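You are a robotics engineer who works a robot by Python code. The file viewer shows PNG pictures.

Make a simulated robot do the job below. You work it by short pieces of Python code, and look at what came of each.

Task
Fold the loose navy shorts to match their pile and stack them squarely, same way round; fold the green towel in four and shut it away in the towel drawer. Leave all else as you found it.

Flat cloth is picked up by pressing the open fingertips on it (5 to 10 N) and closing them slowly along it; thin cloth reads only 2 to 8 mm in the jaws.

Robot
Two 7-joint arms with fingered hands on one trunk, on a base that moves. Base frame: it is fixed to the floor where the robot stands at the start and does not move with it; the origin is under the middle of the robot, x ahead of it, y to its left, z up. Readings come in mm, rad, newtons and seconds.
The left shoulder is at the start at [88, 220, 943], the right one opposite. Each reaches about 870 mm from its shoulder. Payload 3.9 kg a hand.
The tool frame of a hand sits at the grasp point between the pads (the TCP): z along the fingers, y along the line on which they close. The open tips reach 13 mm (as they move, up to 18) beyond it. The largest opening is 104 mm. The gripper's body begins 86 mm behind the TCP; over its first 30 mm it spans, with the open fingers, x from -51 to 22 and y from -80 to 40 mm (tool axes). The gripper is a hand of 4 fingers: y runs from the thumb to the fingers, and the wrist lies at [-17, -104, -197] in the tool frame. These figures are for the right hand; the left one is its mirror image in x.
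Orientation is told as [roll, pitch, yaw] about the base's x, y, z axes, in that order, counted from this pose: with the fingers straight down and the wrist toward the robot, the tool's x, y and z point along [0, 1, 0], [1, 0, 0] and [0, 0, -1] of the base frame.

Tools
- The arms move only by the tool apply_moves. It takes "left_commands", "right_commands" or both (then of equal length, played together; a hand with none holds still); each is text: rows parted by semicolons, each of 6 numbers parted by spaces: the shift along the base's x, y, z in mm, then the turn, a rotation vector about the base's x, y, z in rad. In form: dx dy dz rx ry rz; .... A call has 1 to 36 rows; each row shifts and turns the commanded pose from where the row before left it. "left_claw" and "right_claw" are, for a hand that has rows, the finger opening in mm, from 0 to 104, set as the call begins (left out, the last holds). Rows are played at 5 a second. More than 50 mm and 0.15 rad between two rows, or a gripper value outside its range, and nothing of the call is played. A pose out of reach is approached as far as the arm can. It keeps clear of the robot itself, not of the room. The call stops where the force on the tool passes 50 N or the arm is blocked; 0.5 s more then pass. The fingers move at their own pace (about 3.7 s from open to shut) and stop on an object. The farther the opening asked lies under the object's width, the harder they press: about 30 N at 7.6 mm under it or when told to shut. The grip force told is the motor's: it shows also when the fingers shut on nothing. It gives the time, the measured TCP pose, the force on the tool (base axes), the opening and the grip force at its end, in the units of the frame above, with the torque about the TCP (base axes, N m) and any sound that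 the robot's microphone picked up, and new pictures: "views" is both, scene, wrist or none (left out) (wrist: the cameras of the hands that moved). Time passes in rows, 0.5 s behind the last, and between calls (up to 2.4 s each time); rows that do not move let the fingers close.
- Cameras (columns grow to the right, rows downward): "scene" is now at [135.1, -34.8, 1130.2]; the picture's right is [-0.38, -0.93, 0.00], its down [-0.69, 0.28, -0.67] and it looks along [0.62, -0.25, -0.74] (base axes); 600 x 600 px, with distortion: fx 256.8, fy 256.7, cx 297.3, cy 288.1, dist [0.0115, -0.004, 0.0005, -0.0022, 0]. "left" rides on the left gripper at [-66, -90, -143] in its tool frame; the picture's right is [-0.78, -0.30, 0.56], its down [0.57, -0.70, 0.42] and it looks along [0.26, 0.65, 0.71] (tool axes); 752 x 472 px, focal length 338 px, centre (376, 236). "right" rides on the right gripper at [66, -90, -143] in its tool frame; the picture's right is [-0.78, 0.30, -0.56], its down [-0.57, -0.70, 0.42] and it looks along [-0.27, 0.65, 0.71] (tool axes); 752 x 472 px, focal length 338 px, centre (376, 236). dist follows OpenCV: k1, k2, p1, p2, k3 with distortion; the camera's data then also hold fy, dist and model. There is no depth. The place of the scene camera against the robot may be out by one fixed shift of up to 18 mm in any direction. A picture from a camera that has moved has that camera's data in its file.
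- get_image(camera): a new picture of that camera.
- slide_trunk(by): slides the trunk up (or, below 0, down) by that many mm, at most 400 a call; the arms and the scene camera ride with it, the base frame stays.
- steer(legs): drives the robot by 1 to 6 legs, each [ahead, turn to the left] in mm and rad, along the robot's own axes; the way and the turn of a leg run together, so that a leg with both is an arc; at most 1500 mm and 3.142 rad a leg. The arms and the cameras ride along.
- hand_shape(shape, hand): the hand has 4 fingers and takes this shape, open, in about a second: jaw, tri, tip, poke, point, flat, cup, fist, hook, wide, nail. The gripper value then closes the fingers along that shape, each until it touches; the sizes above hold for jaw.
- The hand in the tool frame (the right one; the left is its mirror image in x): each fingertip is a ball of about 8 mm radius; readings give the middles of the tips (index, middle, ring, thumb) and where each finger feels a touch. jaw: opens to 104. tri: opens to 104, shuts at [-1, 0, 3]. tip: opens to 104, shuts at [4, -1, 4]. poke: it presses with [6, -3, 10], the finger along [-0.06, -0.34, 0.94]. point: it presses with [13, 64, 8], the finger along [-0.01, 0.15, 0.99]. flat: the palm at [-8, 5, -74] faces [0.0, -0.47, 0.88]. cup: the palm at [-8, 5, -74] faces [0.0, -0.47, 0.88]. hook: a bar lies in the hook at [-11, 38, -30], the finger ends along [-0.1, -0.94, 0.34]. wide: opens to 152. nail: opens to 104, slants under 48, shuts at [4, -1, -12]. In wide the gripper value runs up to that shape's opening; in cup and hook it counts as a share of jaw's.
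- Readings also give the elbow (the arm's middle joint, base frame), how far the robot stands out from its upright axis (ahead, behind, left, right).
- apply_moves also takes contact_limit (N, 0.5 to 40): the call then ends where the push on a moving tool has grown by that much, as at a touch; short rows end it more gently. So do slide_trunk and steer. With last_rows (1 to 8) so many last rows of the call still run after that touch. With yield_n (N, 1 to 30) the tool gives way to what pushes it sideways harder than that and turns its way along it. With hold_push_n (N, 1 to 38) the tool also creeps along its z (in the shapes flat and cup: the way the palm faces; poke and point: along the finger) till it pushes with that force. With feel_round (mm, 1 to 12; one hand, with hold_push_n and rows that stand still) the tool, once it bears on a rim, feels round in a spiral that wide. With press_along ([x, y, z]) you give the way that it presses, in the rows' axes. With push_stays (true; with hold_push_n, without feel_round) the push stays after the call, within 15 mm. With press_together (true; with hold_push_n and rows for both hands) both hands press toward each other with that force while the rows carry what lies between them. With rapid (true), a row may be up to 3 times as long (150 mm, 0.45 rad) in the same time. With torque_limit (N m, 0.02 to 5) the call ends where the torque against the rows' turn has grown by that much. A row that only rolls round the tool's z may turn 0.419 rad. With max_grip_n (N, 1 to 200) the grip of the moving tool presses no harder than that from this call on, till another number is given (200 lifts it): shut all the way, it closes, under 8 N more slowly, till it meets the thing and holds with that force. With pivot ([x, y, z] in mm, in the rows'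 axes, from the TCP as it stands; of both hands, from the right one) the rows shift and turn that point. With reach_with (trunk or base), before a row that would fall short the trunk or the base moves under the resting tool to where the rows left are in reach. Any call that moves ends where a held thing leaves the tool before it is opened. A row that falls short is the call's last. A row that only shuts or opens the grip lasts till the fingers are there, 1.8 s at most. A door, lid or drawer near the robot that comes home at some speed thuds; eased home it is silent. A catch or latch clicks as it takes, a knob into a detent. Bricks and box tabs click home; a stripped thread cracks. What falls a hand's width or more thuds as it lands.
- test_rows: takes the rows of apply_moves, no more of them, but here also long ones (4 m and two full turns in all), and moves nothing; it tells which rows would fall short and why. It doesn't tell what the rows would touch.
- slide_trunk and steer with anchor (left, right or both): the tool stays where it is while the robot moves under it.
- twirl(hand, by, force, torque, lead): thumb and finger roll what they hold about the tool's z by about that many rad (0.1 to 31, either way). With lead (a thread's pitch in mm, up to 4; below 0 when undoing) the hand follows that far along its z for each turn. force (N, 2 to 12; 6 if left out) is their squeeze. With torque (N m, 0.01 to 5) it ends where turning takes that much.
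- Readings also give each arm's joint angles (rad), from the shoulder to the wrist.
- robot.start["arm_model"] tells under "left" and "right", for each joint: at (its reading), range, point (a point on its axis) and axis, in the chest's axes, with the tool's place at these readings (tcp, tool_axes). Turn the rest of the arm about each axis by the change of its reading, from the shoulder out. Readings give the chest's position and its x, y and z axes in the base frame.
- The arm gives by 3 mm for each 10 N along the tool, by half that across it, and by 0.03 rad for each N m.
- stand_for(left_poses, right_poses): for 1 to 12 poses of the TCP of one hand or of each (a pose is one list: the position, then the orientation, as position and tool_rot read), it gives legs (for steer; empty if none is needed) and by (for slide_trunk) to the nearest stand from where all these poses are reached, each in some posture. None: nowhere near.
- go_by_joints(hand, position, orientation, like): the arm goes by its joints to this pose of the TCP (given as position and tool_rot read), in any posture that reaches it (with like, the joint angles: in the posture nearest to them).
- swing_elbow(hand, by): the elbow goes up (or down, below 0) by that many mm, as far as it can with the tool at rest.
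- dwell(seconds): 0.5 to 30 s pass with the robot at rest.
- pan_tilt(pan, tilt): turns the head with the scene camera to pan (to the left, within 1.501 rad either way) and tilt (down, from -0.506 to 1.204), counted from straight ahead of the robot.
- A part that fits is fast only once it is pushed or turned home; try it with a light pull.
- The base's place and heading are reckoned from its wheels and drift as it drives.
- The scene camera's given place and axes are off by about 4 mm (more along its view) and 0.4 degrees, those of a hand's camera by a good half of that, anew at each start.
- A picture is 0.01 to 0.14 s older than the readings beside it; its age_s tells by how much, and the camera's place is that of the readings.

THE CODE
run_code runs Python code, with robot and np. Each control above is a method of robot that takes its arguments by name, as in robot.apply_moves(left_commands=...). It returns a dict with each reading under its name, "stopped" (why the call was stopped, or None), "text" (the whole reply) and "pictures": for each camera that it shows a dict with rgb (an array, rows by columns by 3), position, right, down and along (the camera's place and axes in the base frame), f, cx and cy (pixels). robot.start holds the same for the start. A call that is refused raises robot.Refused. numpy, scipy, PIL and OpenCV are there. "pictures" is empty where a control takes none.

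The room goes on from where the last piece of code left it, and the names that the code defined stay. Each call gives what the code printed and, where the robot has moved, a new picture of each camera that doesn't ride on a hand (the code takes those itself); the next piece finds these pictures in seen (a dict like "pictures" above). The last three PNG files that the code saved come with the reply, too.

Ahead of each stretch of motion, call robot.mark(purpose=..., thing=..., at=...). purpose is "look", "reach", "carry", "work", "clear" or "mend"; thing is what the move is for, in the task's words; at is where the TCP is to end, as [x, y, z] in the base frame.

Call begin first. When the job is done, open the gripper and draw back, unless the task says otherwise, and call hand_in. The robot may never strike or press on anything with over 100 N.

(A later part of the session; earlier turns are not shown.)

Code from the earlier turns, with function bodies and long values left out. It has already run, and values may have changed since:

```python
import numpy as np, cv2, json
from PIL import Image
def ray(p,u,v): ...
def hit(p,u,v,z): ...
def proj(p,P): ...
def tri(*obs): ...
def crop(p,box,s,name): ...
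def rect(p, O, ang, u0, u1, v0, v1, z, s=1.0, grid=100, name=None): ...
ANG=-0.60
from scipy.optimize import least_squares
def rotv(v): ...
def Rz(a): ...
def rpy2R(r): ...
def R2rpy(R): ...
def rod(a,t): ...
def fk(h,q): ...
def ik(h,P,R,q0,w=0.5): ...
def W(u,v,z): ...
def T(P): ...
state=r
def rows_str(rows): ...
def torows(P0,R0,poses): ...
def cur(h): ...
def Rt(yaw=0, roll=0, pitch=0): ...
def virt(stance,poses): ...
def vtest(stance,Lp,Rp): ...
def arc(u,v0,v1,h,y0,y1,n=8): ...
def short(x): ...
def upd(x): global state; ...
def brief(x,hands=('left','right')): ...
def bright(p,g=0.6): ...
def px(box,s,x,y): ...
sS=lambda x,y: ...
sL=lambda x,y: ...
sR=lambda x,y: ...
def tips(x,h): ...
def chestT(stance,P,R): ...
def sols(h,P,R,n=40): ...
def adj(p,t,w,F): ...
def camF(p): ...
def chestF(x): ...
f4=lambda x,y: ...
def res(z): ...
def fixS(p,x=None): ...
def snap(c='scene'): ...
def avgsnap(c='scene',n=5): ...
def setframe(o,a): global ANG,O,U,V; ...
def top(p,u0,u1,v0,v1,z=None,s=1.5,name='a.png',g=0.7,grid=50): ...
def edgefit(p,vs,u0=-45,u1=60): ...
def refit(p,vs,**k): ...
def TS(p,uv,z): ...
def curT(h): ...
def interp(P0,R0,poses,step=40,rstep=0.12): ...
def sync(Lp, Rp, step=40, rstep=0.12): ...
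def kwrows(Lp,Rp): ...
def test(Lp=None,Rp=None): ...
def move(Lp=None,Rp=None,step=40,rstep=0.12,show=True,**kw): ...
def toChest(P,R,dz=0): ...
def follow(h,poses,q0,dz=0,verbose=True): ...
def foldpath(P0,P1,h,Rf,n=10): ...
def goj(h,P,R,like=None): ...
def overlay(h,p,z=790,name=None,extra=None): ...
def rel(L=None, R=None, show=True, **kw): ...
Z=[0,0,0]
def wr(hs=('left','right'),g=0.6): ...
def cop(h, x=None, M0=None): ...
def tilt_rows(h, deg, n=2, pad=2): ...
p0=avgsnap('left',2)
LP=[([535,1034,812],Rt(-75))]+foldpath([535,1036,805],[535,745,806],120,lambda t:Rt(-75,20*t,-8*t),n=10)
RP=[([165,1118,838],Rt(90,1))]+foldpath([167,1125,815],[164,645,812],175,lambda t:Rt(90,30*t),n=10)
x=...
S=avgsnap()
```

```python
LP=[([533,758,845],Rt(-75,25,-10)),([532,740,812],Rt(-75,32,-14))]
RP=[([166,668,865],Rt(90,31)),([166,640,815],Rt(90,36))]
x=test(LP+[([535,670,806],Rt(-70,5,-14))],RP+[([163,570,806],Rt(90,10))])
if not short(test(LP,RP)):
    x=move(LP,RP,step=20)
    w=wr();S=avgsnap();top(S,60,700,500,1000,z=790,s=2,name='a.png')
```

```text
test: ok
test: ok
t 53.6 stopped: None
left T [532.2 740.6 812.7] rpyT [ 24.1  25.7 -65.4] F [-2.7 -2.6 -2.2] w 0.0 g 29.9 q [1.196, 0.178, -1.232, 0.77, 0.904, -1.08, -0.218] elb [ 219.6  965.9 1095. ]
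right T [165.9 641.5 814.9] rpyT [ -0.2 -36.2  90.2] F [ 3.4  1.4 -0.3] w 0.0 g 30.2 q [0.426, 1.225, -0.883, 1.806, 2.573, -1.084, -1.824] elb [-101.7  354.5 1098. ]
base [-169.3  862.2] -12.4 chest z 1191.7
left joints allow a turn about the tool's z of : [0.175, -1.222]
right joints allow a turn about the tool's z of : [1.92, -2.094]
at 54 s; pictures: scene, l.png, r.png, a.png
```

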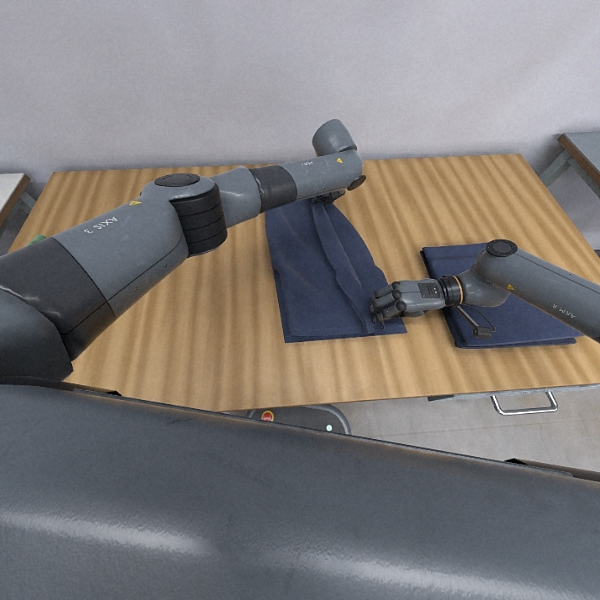

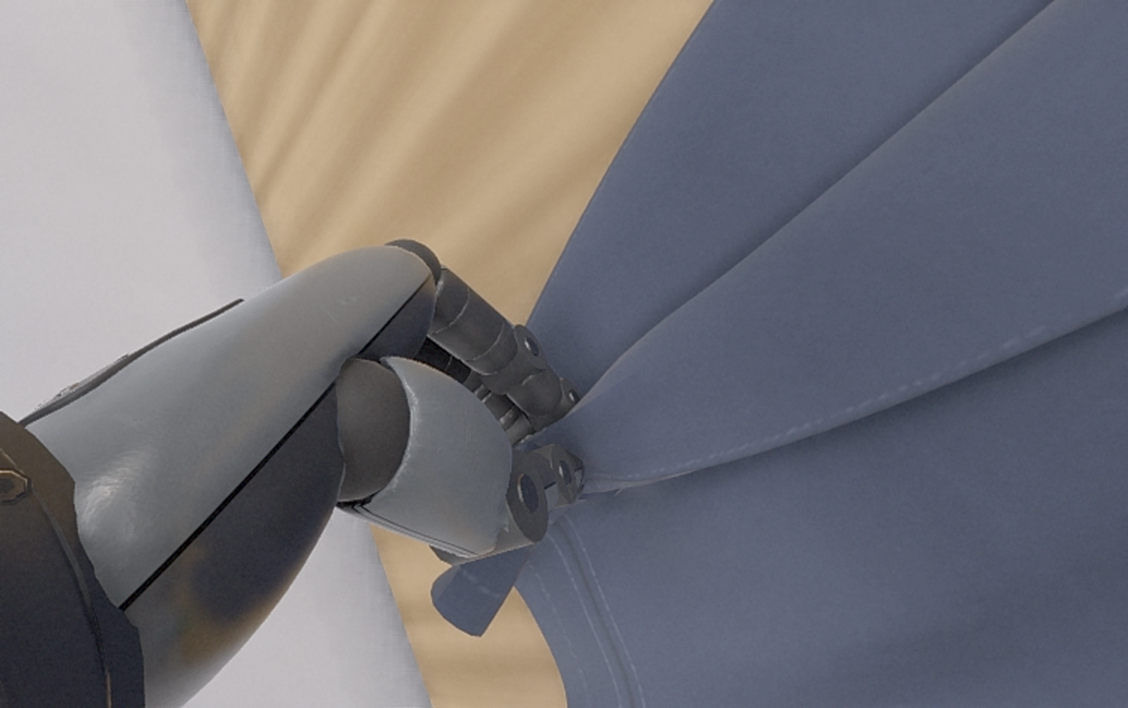

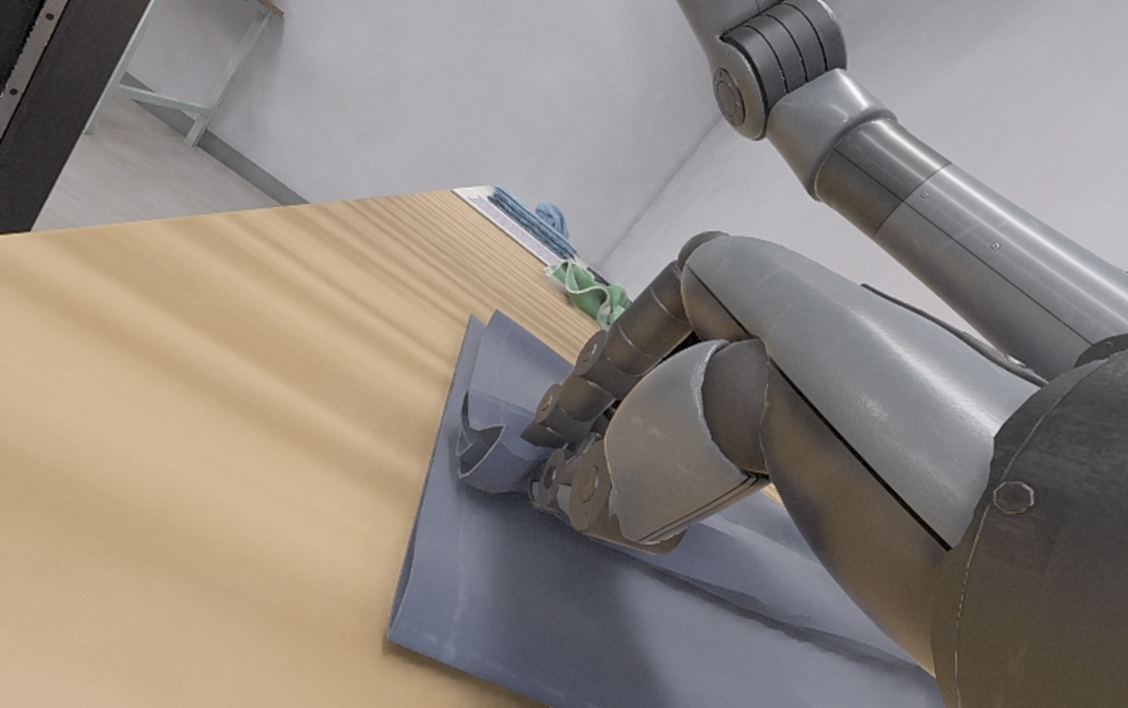

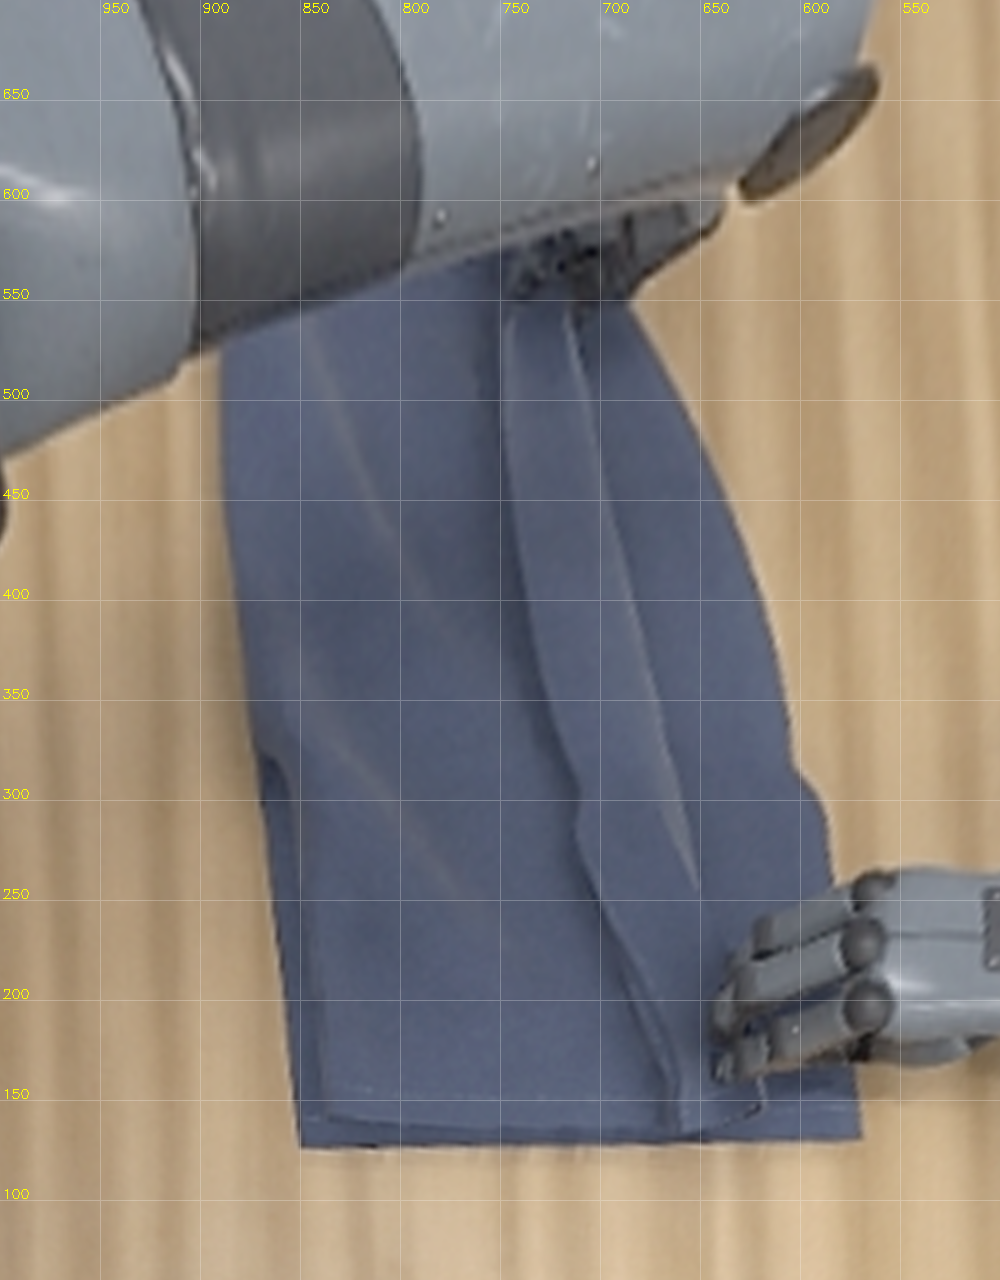

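```python
robot.mark(purpose="work",thing="loose navy shorts, let the edge go and smooth it outward",at=W(166,575,806).tolist())
LP=[([530,740,813],Rt(-75,28,-14)),([530,733,813],Rt(-75,18,-14))]
RP=[([168,642,815],Rt(90,32)),([168,634,813],Rt(90,20))]
x=move(LP,RP,step=20,rstep=0.05,left_claw=36,right_claw=36)
for h in('left','right'): print([T(t) for t in tips(state,h)])
w=wr();S=avgsnap();top(S,60,700,500,1000,z=790,s=2,name='a.png');
```

```text
t 55.7 stopped: None
left T [530.7 734.  812.8] rpyT [ 18.5  13.5 -70.6] F [ 0.  -1.1 -1.5] w 35.8 g 0.0 q [1.096, 0.349, -1.155, 1.019, 0.942, -0.935, -0.223] elb [ 226.9 1021.8 1082.1]
right T [167.6 634.5 814. ] rpyT [  0.2 -20.1  89.7] F [0.3 0.5 0. ] w 37.7 g 0.1 q [0.546, 1.335, -0.986, 2.021, 2.299, -0.89, -1.539] elb [ -96.6  344.1 1134.9]
base [-169.3  862.2] -12.4 chest z 1191.5
left joints allow a turn about the tool's z of : [0.349, -1.745]
right joints allow a turn about the tool's z of : [0.698, -2.618]
[array([531.1, 709.1, 800.1]), array([550.1, 714.3, 806.6]), array([567.8, 717.7, 816. ]), array([523.3, 759.6, 815.9])]
[array([158.3, 660.4, 819.5]), array([178.3, 660.2, 820. ]), array([199.4, 658.2, 823.2]), array([168.1, 610.2, 801.8])]
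at 56 s; pictures: scene, l.png, r.png, a.png
```

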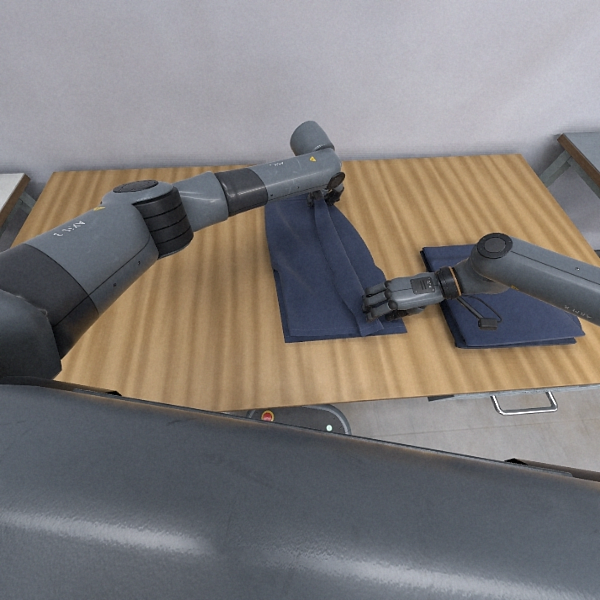

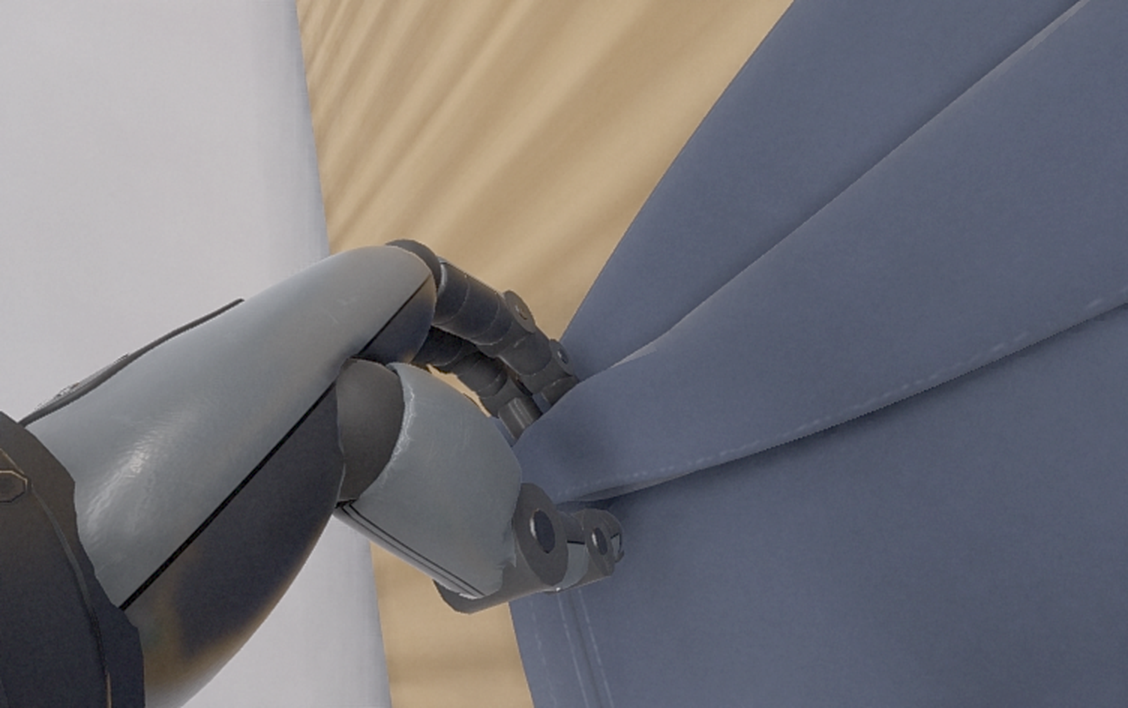

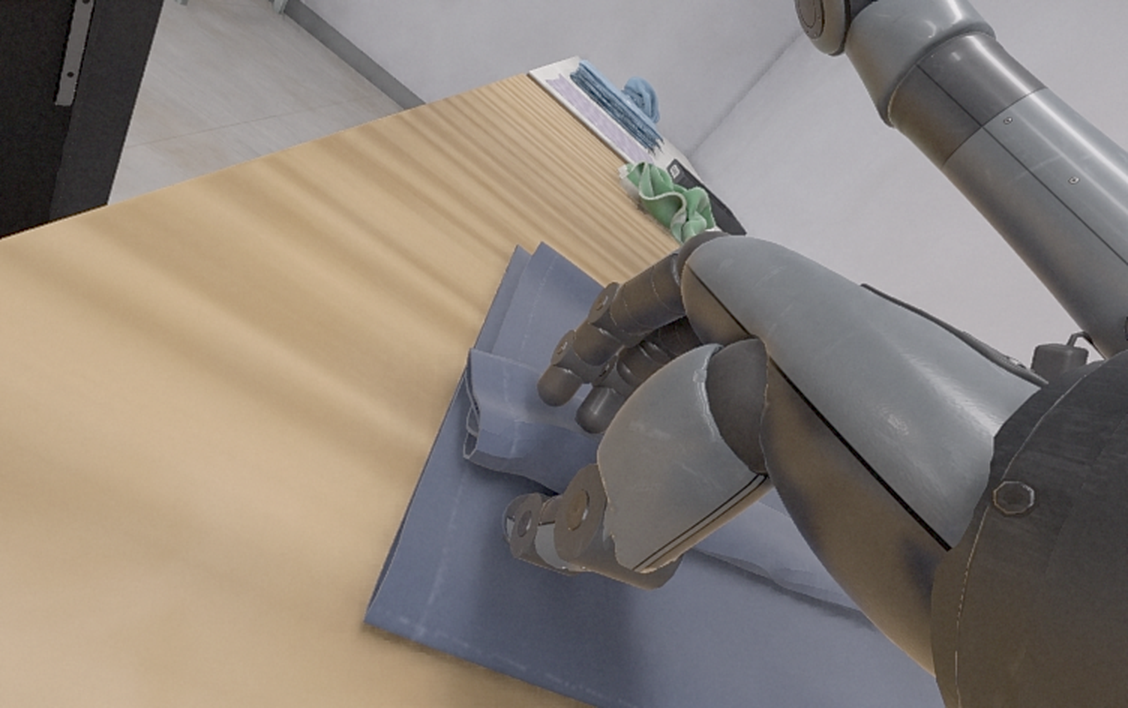

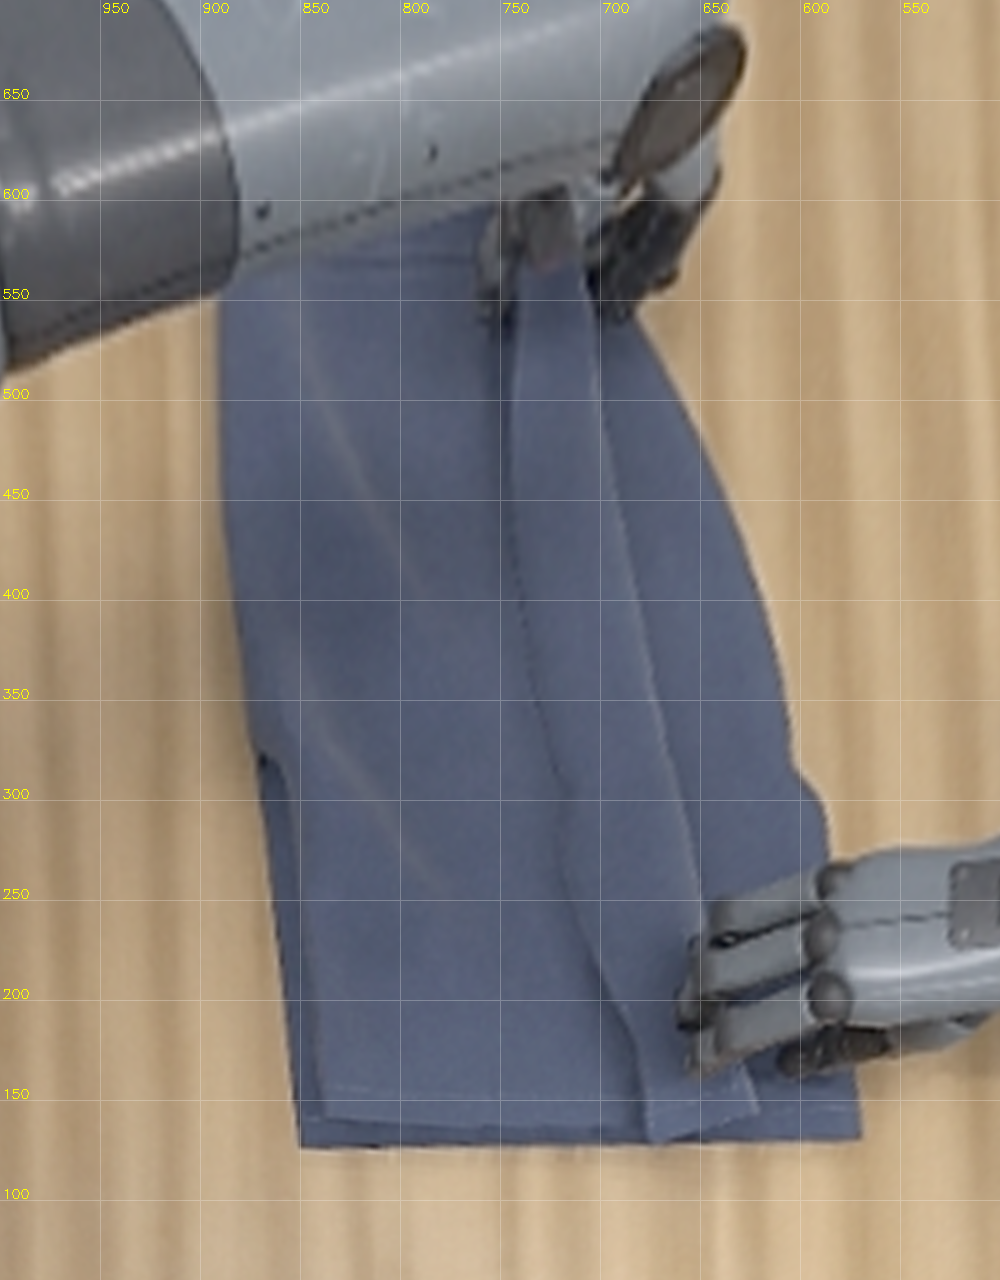

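```python
def tipose(h,idx,P,R):
    t=np.array(state[h+'_fingertips'])[idx];t=t.mean(0) if t.ndim>1 else t
    return (np.array(P,float)-R@t,R)
RLs=Rt(-75,-10,-8);RRs=Rt(90,-14)
LP=[tipose('left',3,[521,764,814],Rt(-75,2,-10)),tipose('left',3,[518,764,803.5],RLs),tipose('left',3,[518,710,803.5],RLs)]
RP=[tipose('right',[0,1],[172,700,822],Rt(90,0)),tipose('right',[0,1],[172,706,802.5],RRs),tipose('right',[0,1],[172,645,802.5],RRs)]
if not short(test(LP+[tipose('left',3,[518,660,803.5],RLs)],RP+[tipose('right',[0,1],[172,570,802.5],RRs)])):
    x=move(LP,RP,step=12,rstep=0.09)
    for h in('left','right'): print([T(t) for t in tips(state,h)])
    w=wr();S=avgsnap();top(S,60,700,500,1000,z=790,s=2,name='a.png');
```

```text
test: ok
t 58.8 stopped: None
left T [522.2 684.8 811.5] rpyT [  5.2 -11.6 -76.1] F [-0.1 -0.2  0.5] w 35.8 g 0.0 q [0.974, 0.344, -0.904, 0.981, 1.358, -0.691, -0.649] elb [ 214.8 1035.1 1055.9]
right T [170.9 619.5 812.2] rpyT [ 0.  14.1 90. ] F [-0.3  0.8  0.4] w 37.7 g 0.0 q [0.857, 1.326, -1.321, 2.3, 1.426, -0.923, -0.696] elb [ -54.8  347.8 1162.9]
base [-169.3  862.2] -12.4 chest z 1191.2
left joints allow a turn about the tool's z of : [0.349, -2.094]
right joints allow a turn about the tool's z of : [3.142, -3.665]
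[array([519.7, 656.9, 812. ]), array([539.5, 662.4, 813.9]), array([558.4, 667.8, 819.2]), array([516.8, 709.6, 802.8])]
[array([161.6, 644. , 802.1]), array([181.6, 644.2, 802.7]), array([202.7, 644.4, 806.5]), array([171.5, 592.5, 815.8])]
at 59 s; pictures: scene, l.png, r.png, a.png
```

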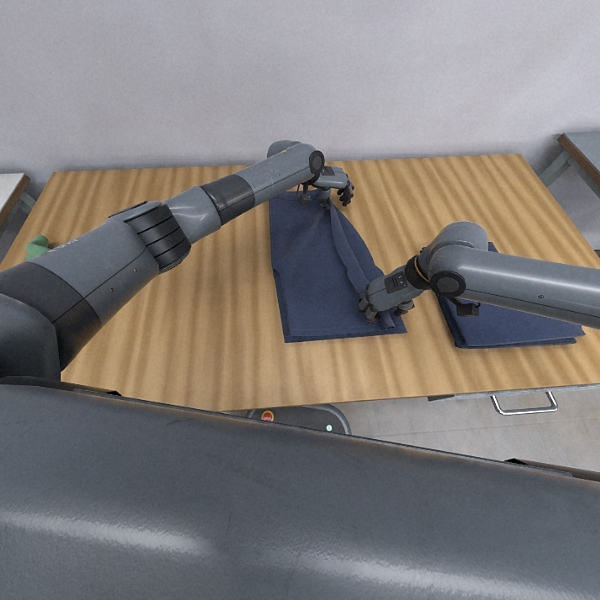

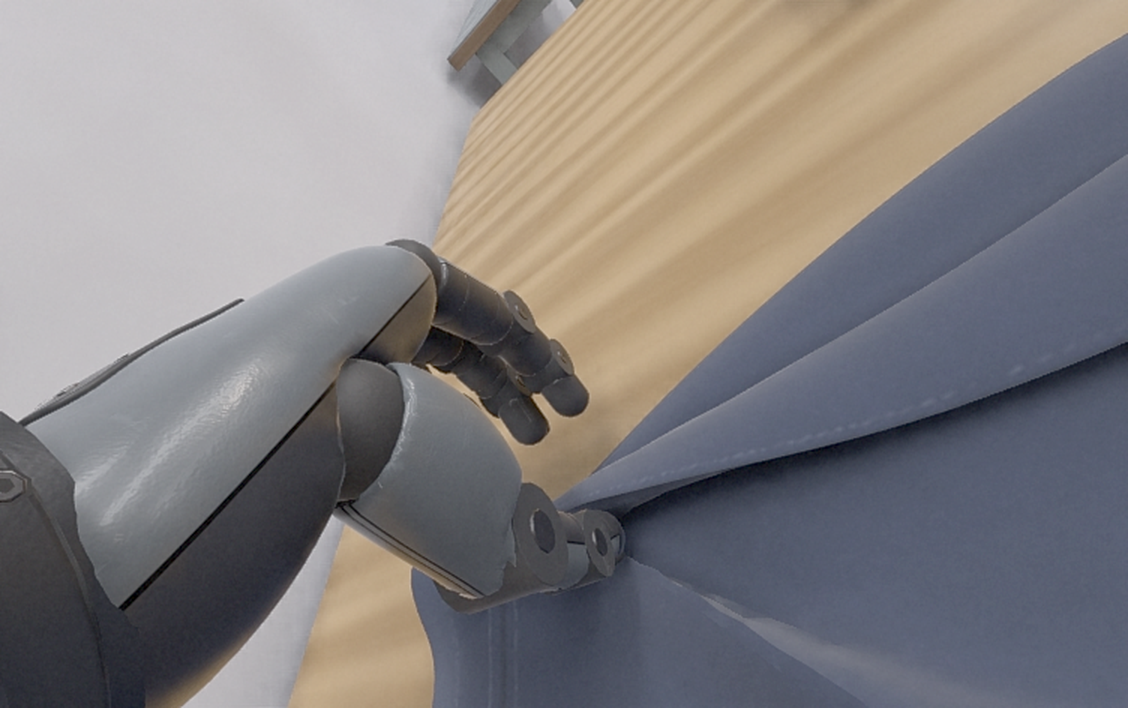

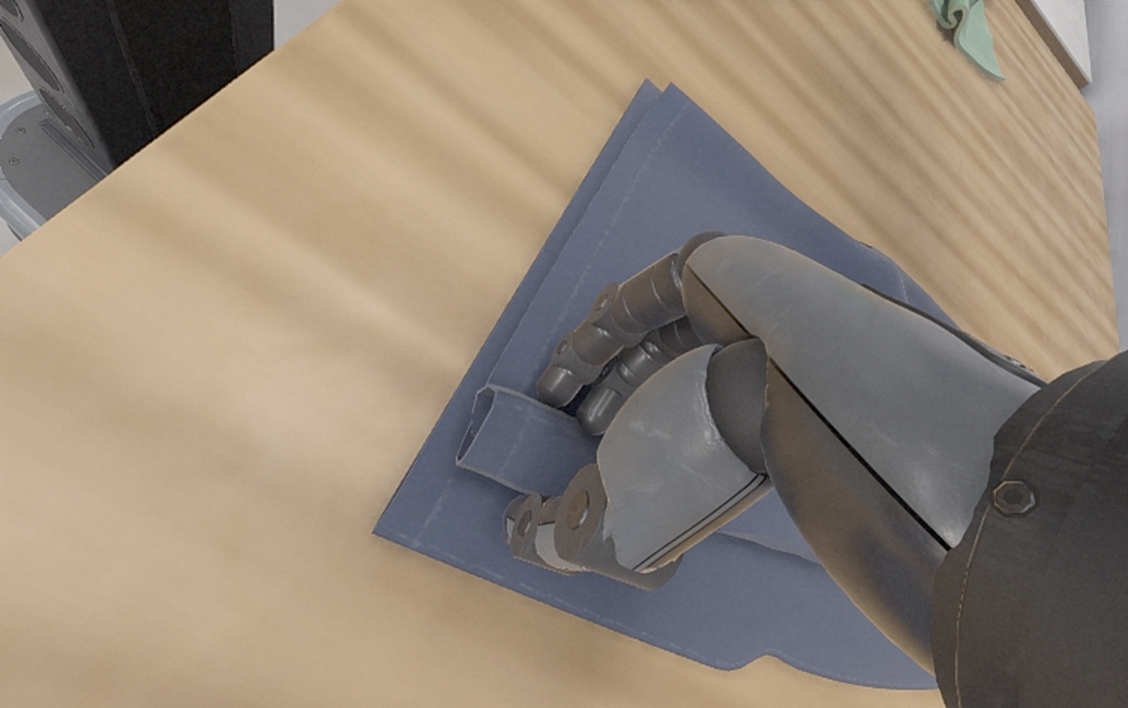

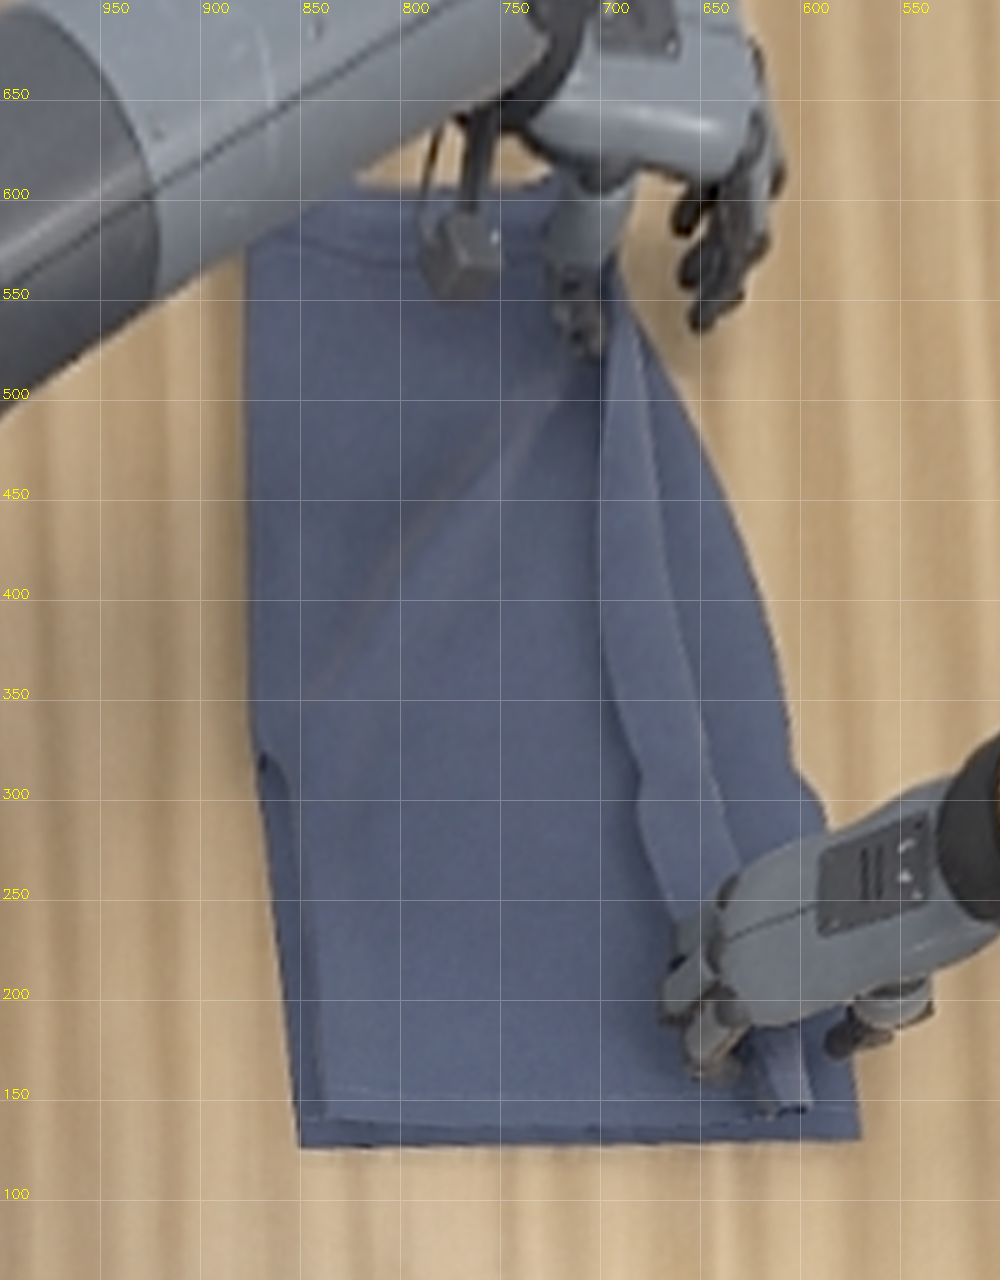

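```python
LP=[tipose('left',3,[517,706,806.5],RLs),tipose('left',3,[512,655,805.5],RLs)]
RP=[tipose('right',[0,1],[172,636,802.5],RRs),tipose('right',[0,1],[172,562,802],RRs)]
x=move(LP,RP,step=12)
w=wr();S=avgsnap();top(S,60,700,500,1000,z=790,s=2,name='a.png');
```

```text
t 60.9 stopped: None
left T [517.6 629.7 815.5] rpyT [  5.2 -11.7 -76. ] F [ 0.1 -0.6  0.6] w 35.7 g 0.0 q [1.073, 0.175, -0.909, 0.771, 1.36, -0.663, -0.668] elb [ 212.3  979.1 1069.9]
right T [171.3 537.2 811. ] rpyT [ 0. 14. 90.] F [-0.5  0.2 -0.1] w 37.7 g 0.0 q [0.819, 1.478, -1.269, 2.211, 1.641, -0.913, -0.997] elb [ -89.1  338.9 1189.9]
base [-169.3  862.2] -12.4 chest z 1191.2
left joints allow a turn about the tool's z of : [0.0, 0.0]
right joints allow a turn about the tool's z of : [3.491, -3.316]
at 61 s; pictures: scene, l.png, r.png, a.png
```

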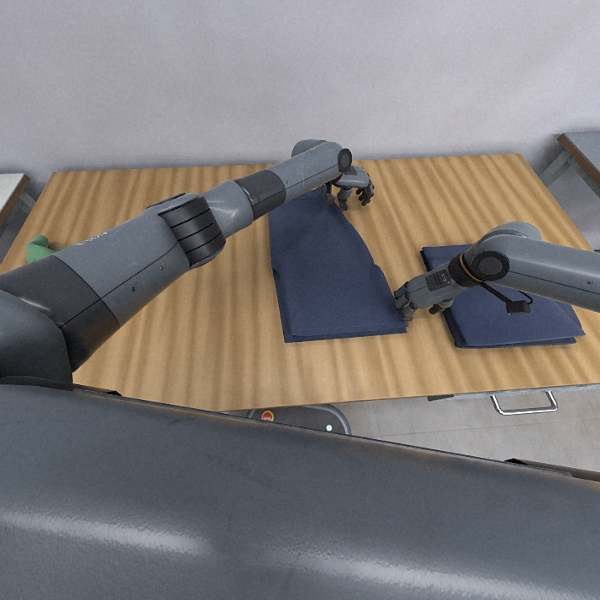

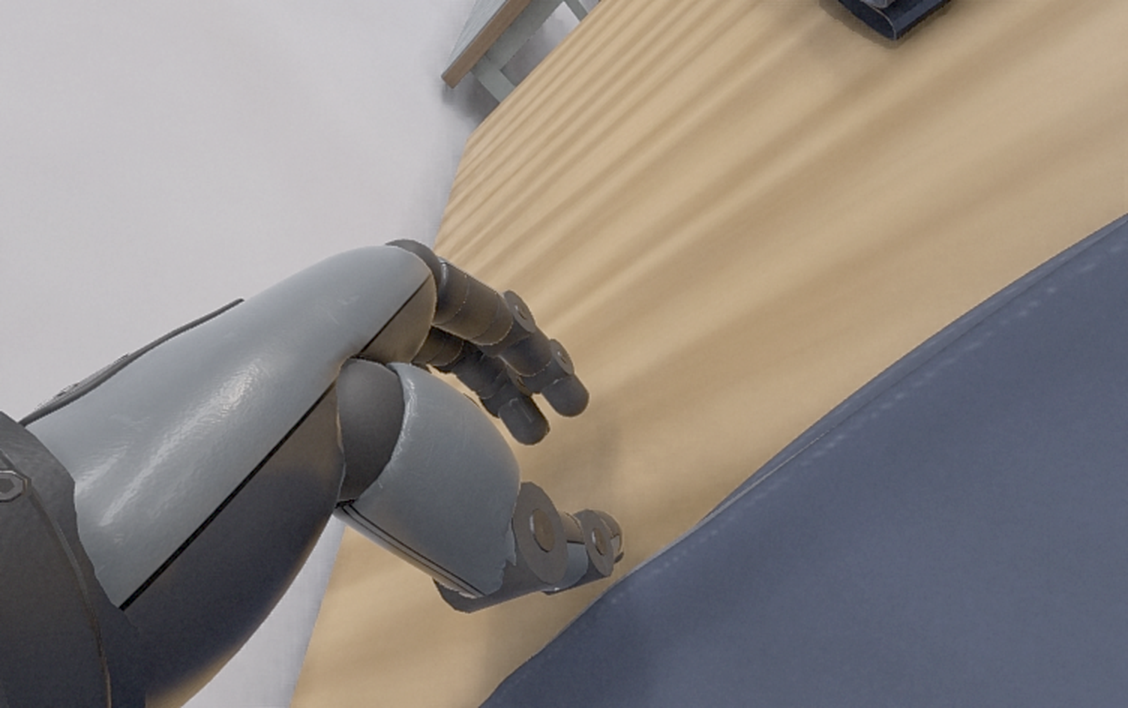

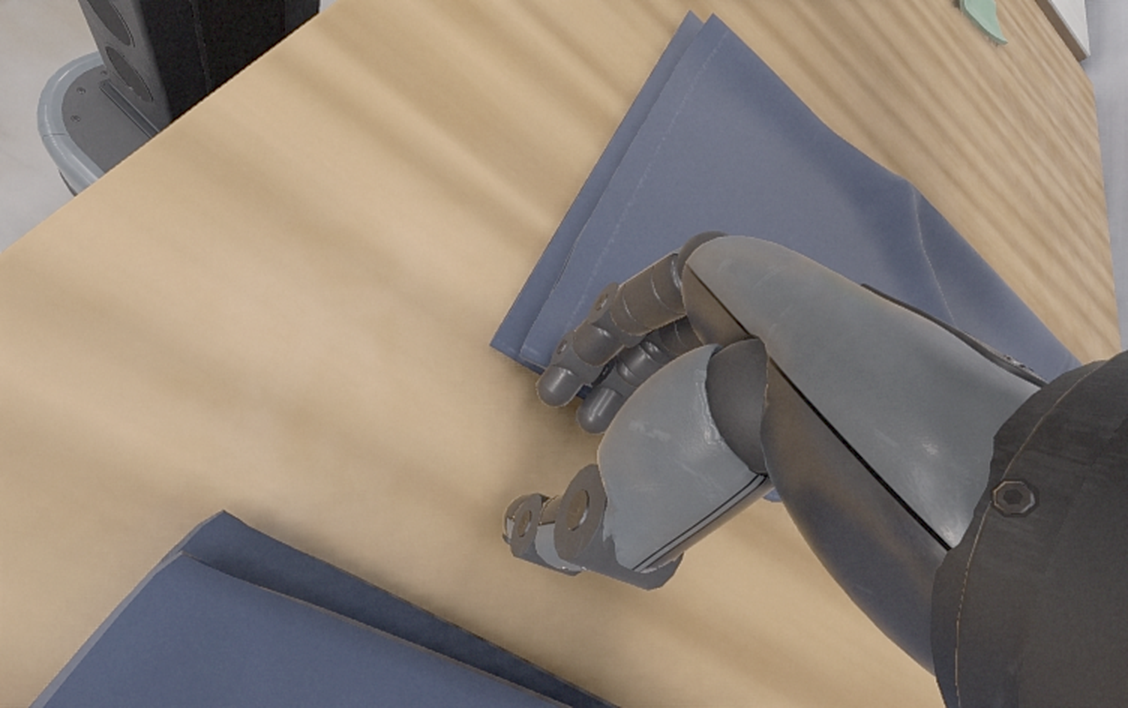

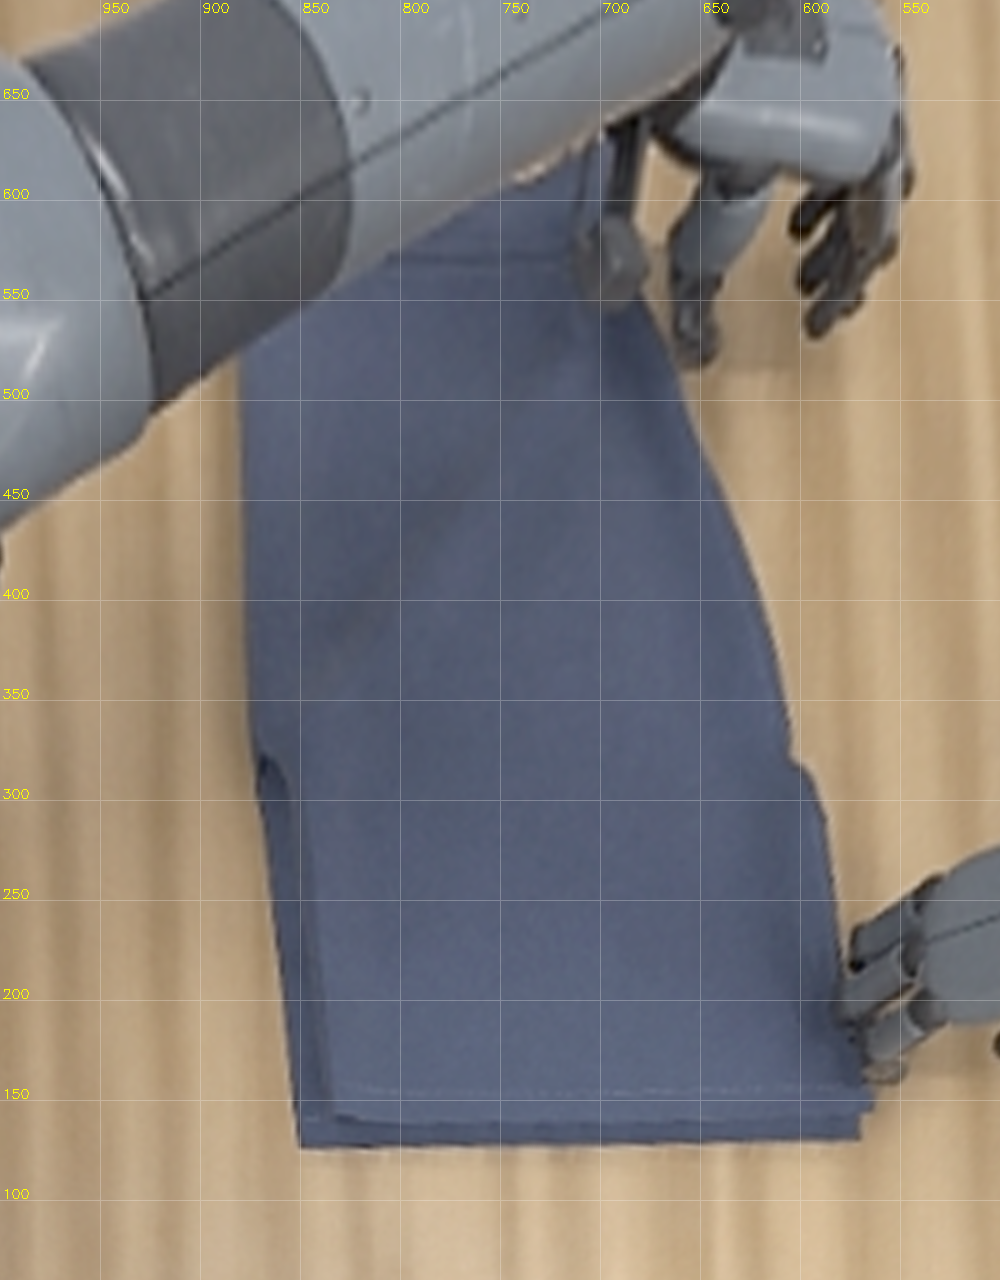

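```python
def baseT():
    b=state['robot x, y, heading'];p=T([b[0],b[1],0]);return p[0],p[1],np.degrees(b[2]-ANG)
def vmap(stance,poses,dz=0):
    # poses (table frame) as seen from 'stance', put in front of the robot as it stands
    ub,vb,hd=baseT();Rr=Rz(np.radians(hd-stance[2]))
    return [(Rr@(np.array(P,float)-[stance[0],stance[1],0])+[ub,vb,-dz],Rr@R) for P,R in poses]
def rob(x,y,z,R):
    ub,vb,hd=baseT();Rr=Rz(np.radians(hd));return (Rr@np.array([x,y,z],float)+[ub,vb,0],Rr@R)
def path2(v0,v1):
    return [([340,v0,900],Rt(0)),([340,v0,797],Rt(0)),([340,v0,1070],Rt(0,0,-5)),([360,v1,1080],Rt(0,0,-10)),([250,v1,965],Rt(0,0,-28)),([135,v1,840],Rt(0,0,-45)),([80,v1,860],Rt(0,0,-45))]
for st in((-345,600,0),(-345,640,-5),(-330,560,0),(-340,680,-10),(-360,640,-8)):
    print(st,end=' ');test([rob(560,330,1000,Rt(-10))]+vmap(st,path2(838,430)),[rob(450,-300,1000,Rt(10))]+vmap(st,path2(642,234)))
```

```text
(-345, 600, 0) test: ok
(-345, 640, -5) test: ok
(-330, 560, 0) test: ok
(-340, 680, -10) test: {'left': 'row 5 (row 5: the arm would meet the other arm; short by 23.0 mm and 0.0 rad; another posture of the arm reaches the last pose; with reach_with the robot looks for a place from which the rows are in reach)'}
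(-360, 640, -8) test: ok
at 61 s; pictures: scene
```

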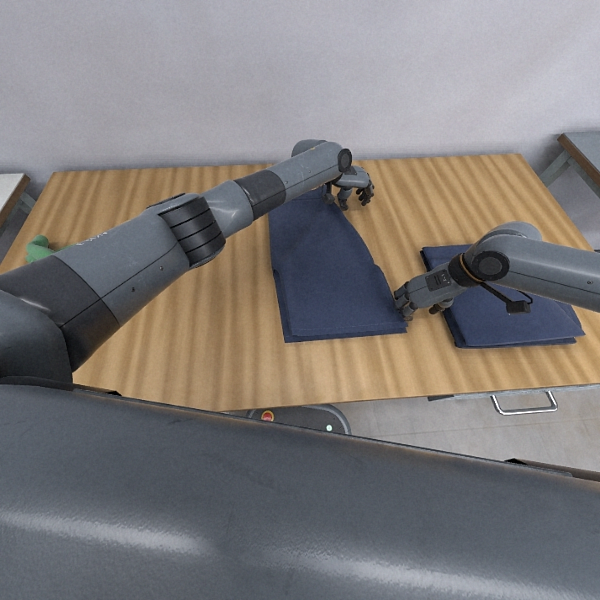

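```python
def legs_to(u1,v1,h1,a0=0,a1=0,back=False):
    u0,v0,h0=baseT();h0=np.radians(h0);h1=np.radians(h1)
    def step(p,h,s,t):
        c=s*np.sinc(t/2/np.pi);return p+c*np.array([np.cos(h+t/2),np.sin(h+t/2)]),h+t
    def f(z):
        p,h=step(np.array([u0,v0]),h0,a0,z[0]-h0);p,h=step(p,h,z[1],0);p,h=step(p,h,a1,h1-z[0]);return p-[u1,v1]
    d=np.array([u1-u0,v1-v0])*(-1 if back else 1)
    z=least_squares(f,[np.arctan2(d[1],d[0]),np.linalg.norm(d)*(-1 if back else 1)]).x
    L=[[a0,z[0]-h0],[z[1],0],[a1,h1-z[0]]];print('legs',[(round(a),round(np.degrees(b),1)) for a,b in L]);return [[float(a),float(b)] for a,b in L]
robot.mark(purpose="clear",thing="loose navy shorts",at=W(*rob(560,300,980,Rt())[0]).tolist())
P,R=curT('left');Q,S_=curT('right')
move([(P+[-10,10,60],Rt(-65,-5,-6)),rob(560,300,980,Rt(-5))],[(Q+[10,-5,60],Rt(75,-8)),rob(450,-300,980,Rt(10))],step=45,rstep=0.14,left_claw=72,right_claw=72)
S4=avgsnap();top(S4,60,700,120,960,z=790,s=1.5,name='a.png')
robot.mark(purpose="reach",thing="folded navy shorts",at=W(340,838,900).tolist())
upd(robot.pan_tilt(pan=-0.08,tilt=0.95))
x=upd(robot.steer(legs=legs_to(-340,590,0,-50,-50,back=True)));brief(x)
S5=avgsnap();k=refit(S5,np.arange(540,1100,60),u0=-40,u1=40)
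top(S5,-40,700,120,960,z=790,s=1.5,name='b.png');
```

```text
t 64.8 stopped: None
left T [ 441.2 1035.9  979. ] rpyT [ -0.1  -0.2 -17.8] F [-0.3 -0.3  0.1] w 73.5 g 0.0 q [0.333, 1.414, -0.403, 2.173, 0.981, -1.08, 0.77] elb [  83.6 1318.  1151.9]
right T [206.5 472.4 980.3] rpyT [-0.3 -0.1 -1.9] F [ 0.   0.1 -0.1] w 70.3 g 0.1 q [0.079, 2.344, -0.517, 2.508, 0.789, -0.29, 1.368] elb [-177.8  411.5 1384. ]
base [-169.3  862.2] -12.4 chest z 1191.3
left joints allow a turn about the tool's z of : [3.665, -2.269]
right joints allow a turn about the tool's z of : [0.0, -2.443]
legs [(-50, np.float64(80.3)), (-242, np.float64(0.0)), (-50, np.float64(-67.9))]
t 74.5 stopped: None
left T [217.  916.8 979.1] rpyT [-0.  -0.2 -2.7] F [-0.  -0.1  0.1] w 73.5 g 0.1 q [0.332, 1.414, -0.403, 2.175, 0.979, -1.08, 0.77] elb [-201.4 1096.1 1150.9]
right T [137.3 312.  980.5] rpyT [-0.3  0.  12.7] F [-0.1  0.1 -0.2] w 70.3 g 0.0 q [0.079, 2.34, -0.513, 2.512, 0.792, -0.302, 1.374] elb [-218.   152.3 1384. ]
base [-327.6  590. ] 2.7 chest z 1191.4
edge [10.5 10.5 11.  10.5  9.5  9.5  9.5  9.5  8.5  9. ] 10 deg -0.22 u0 12.9
at 74 s; pictures: scene, a.png, b.png
```

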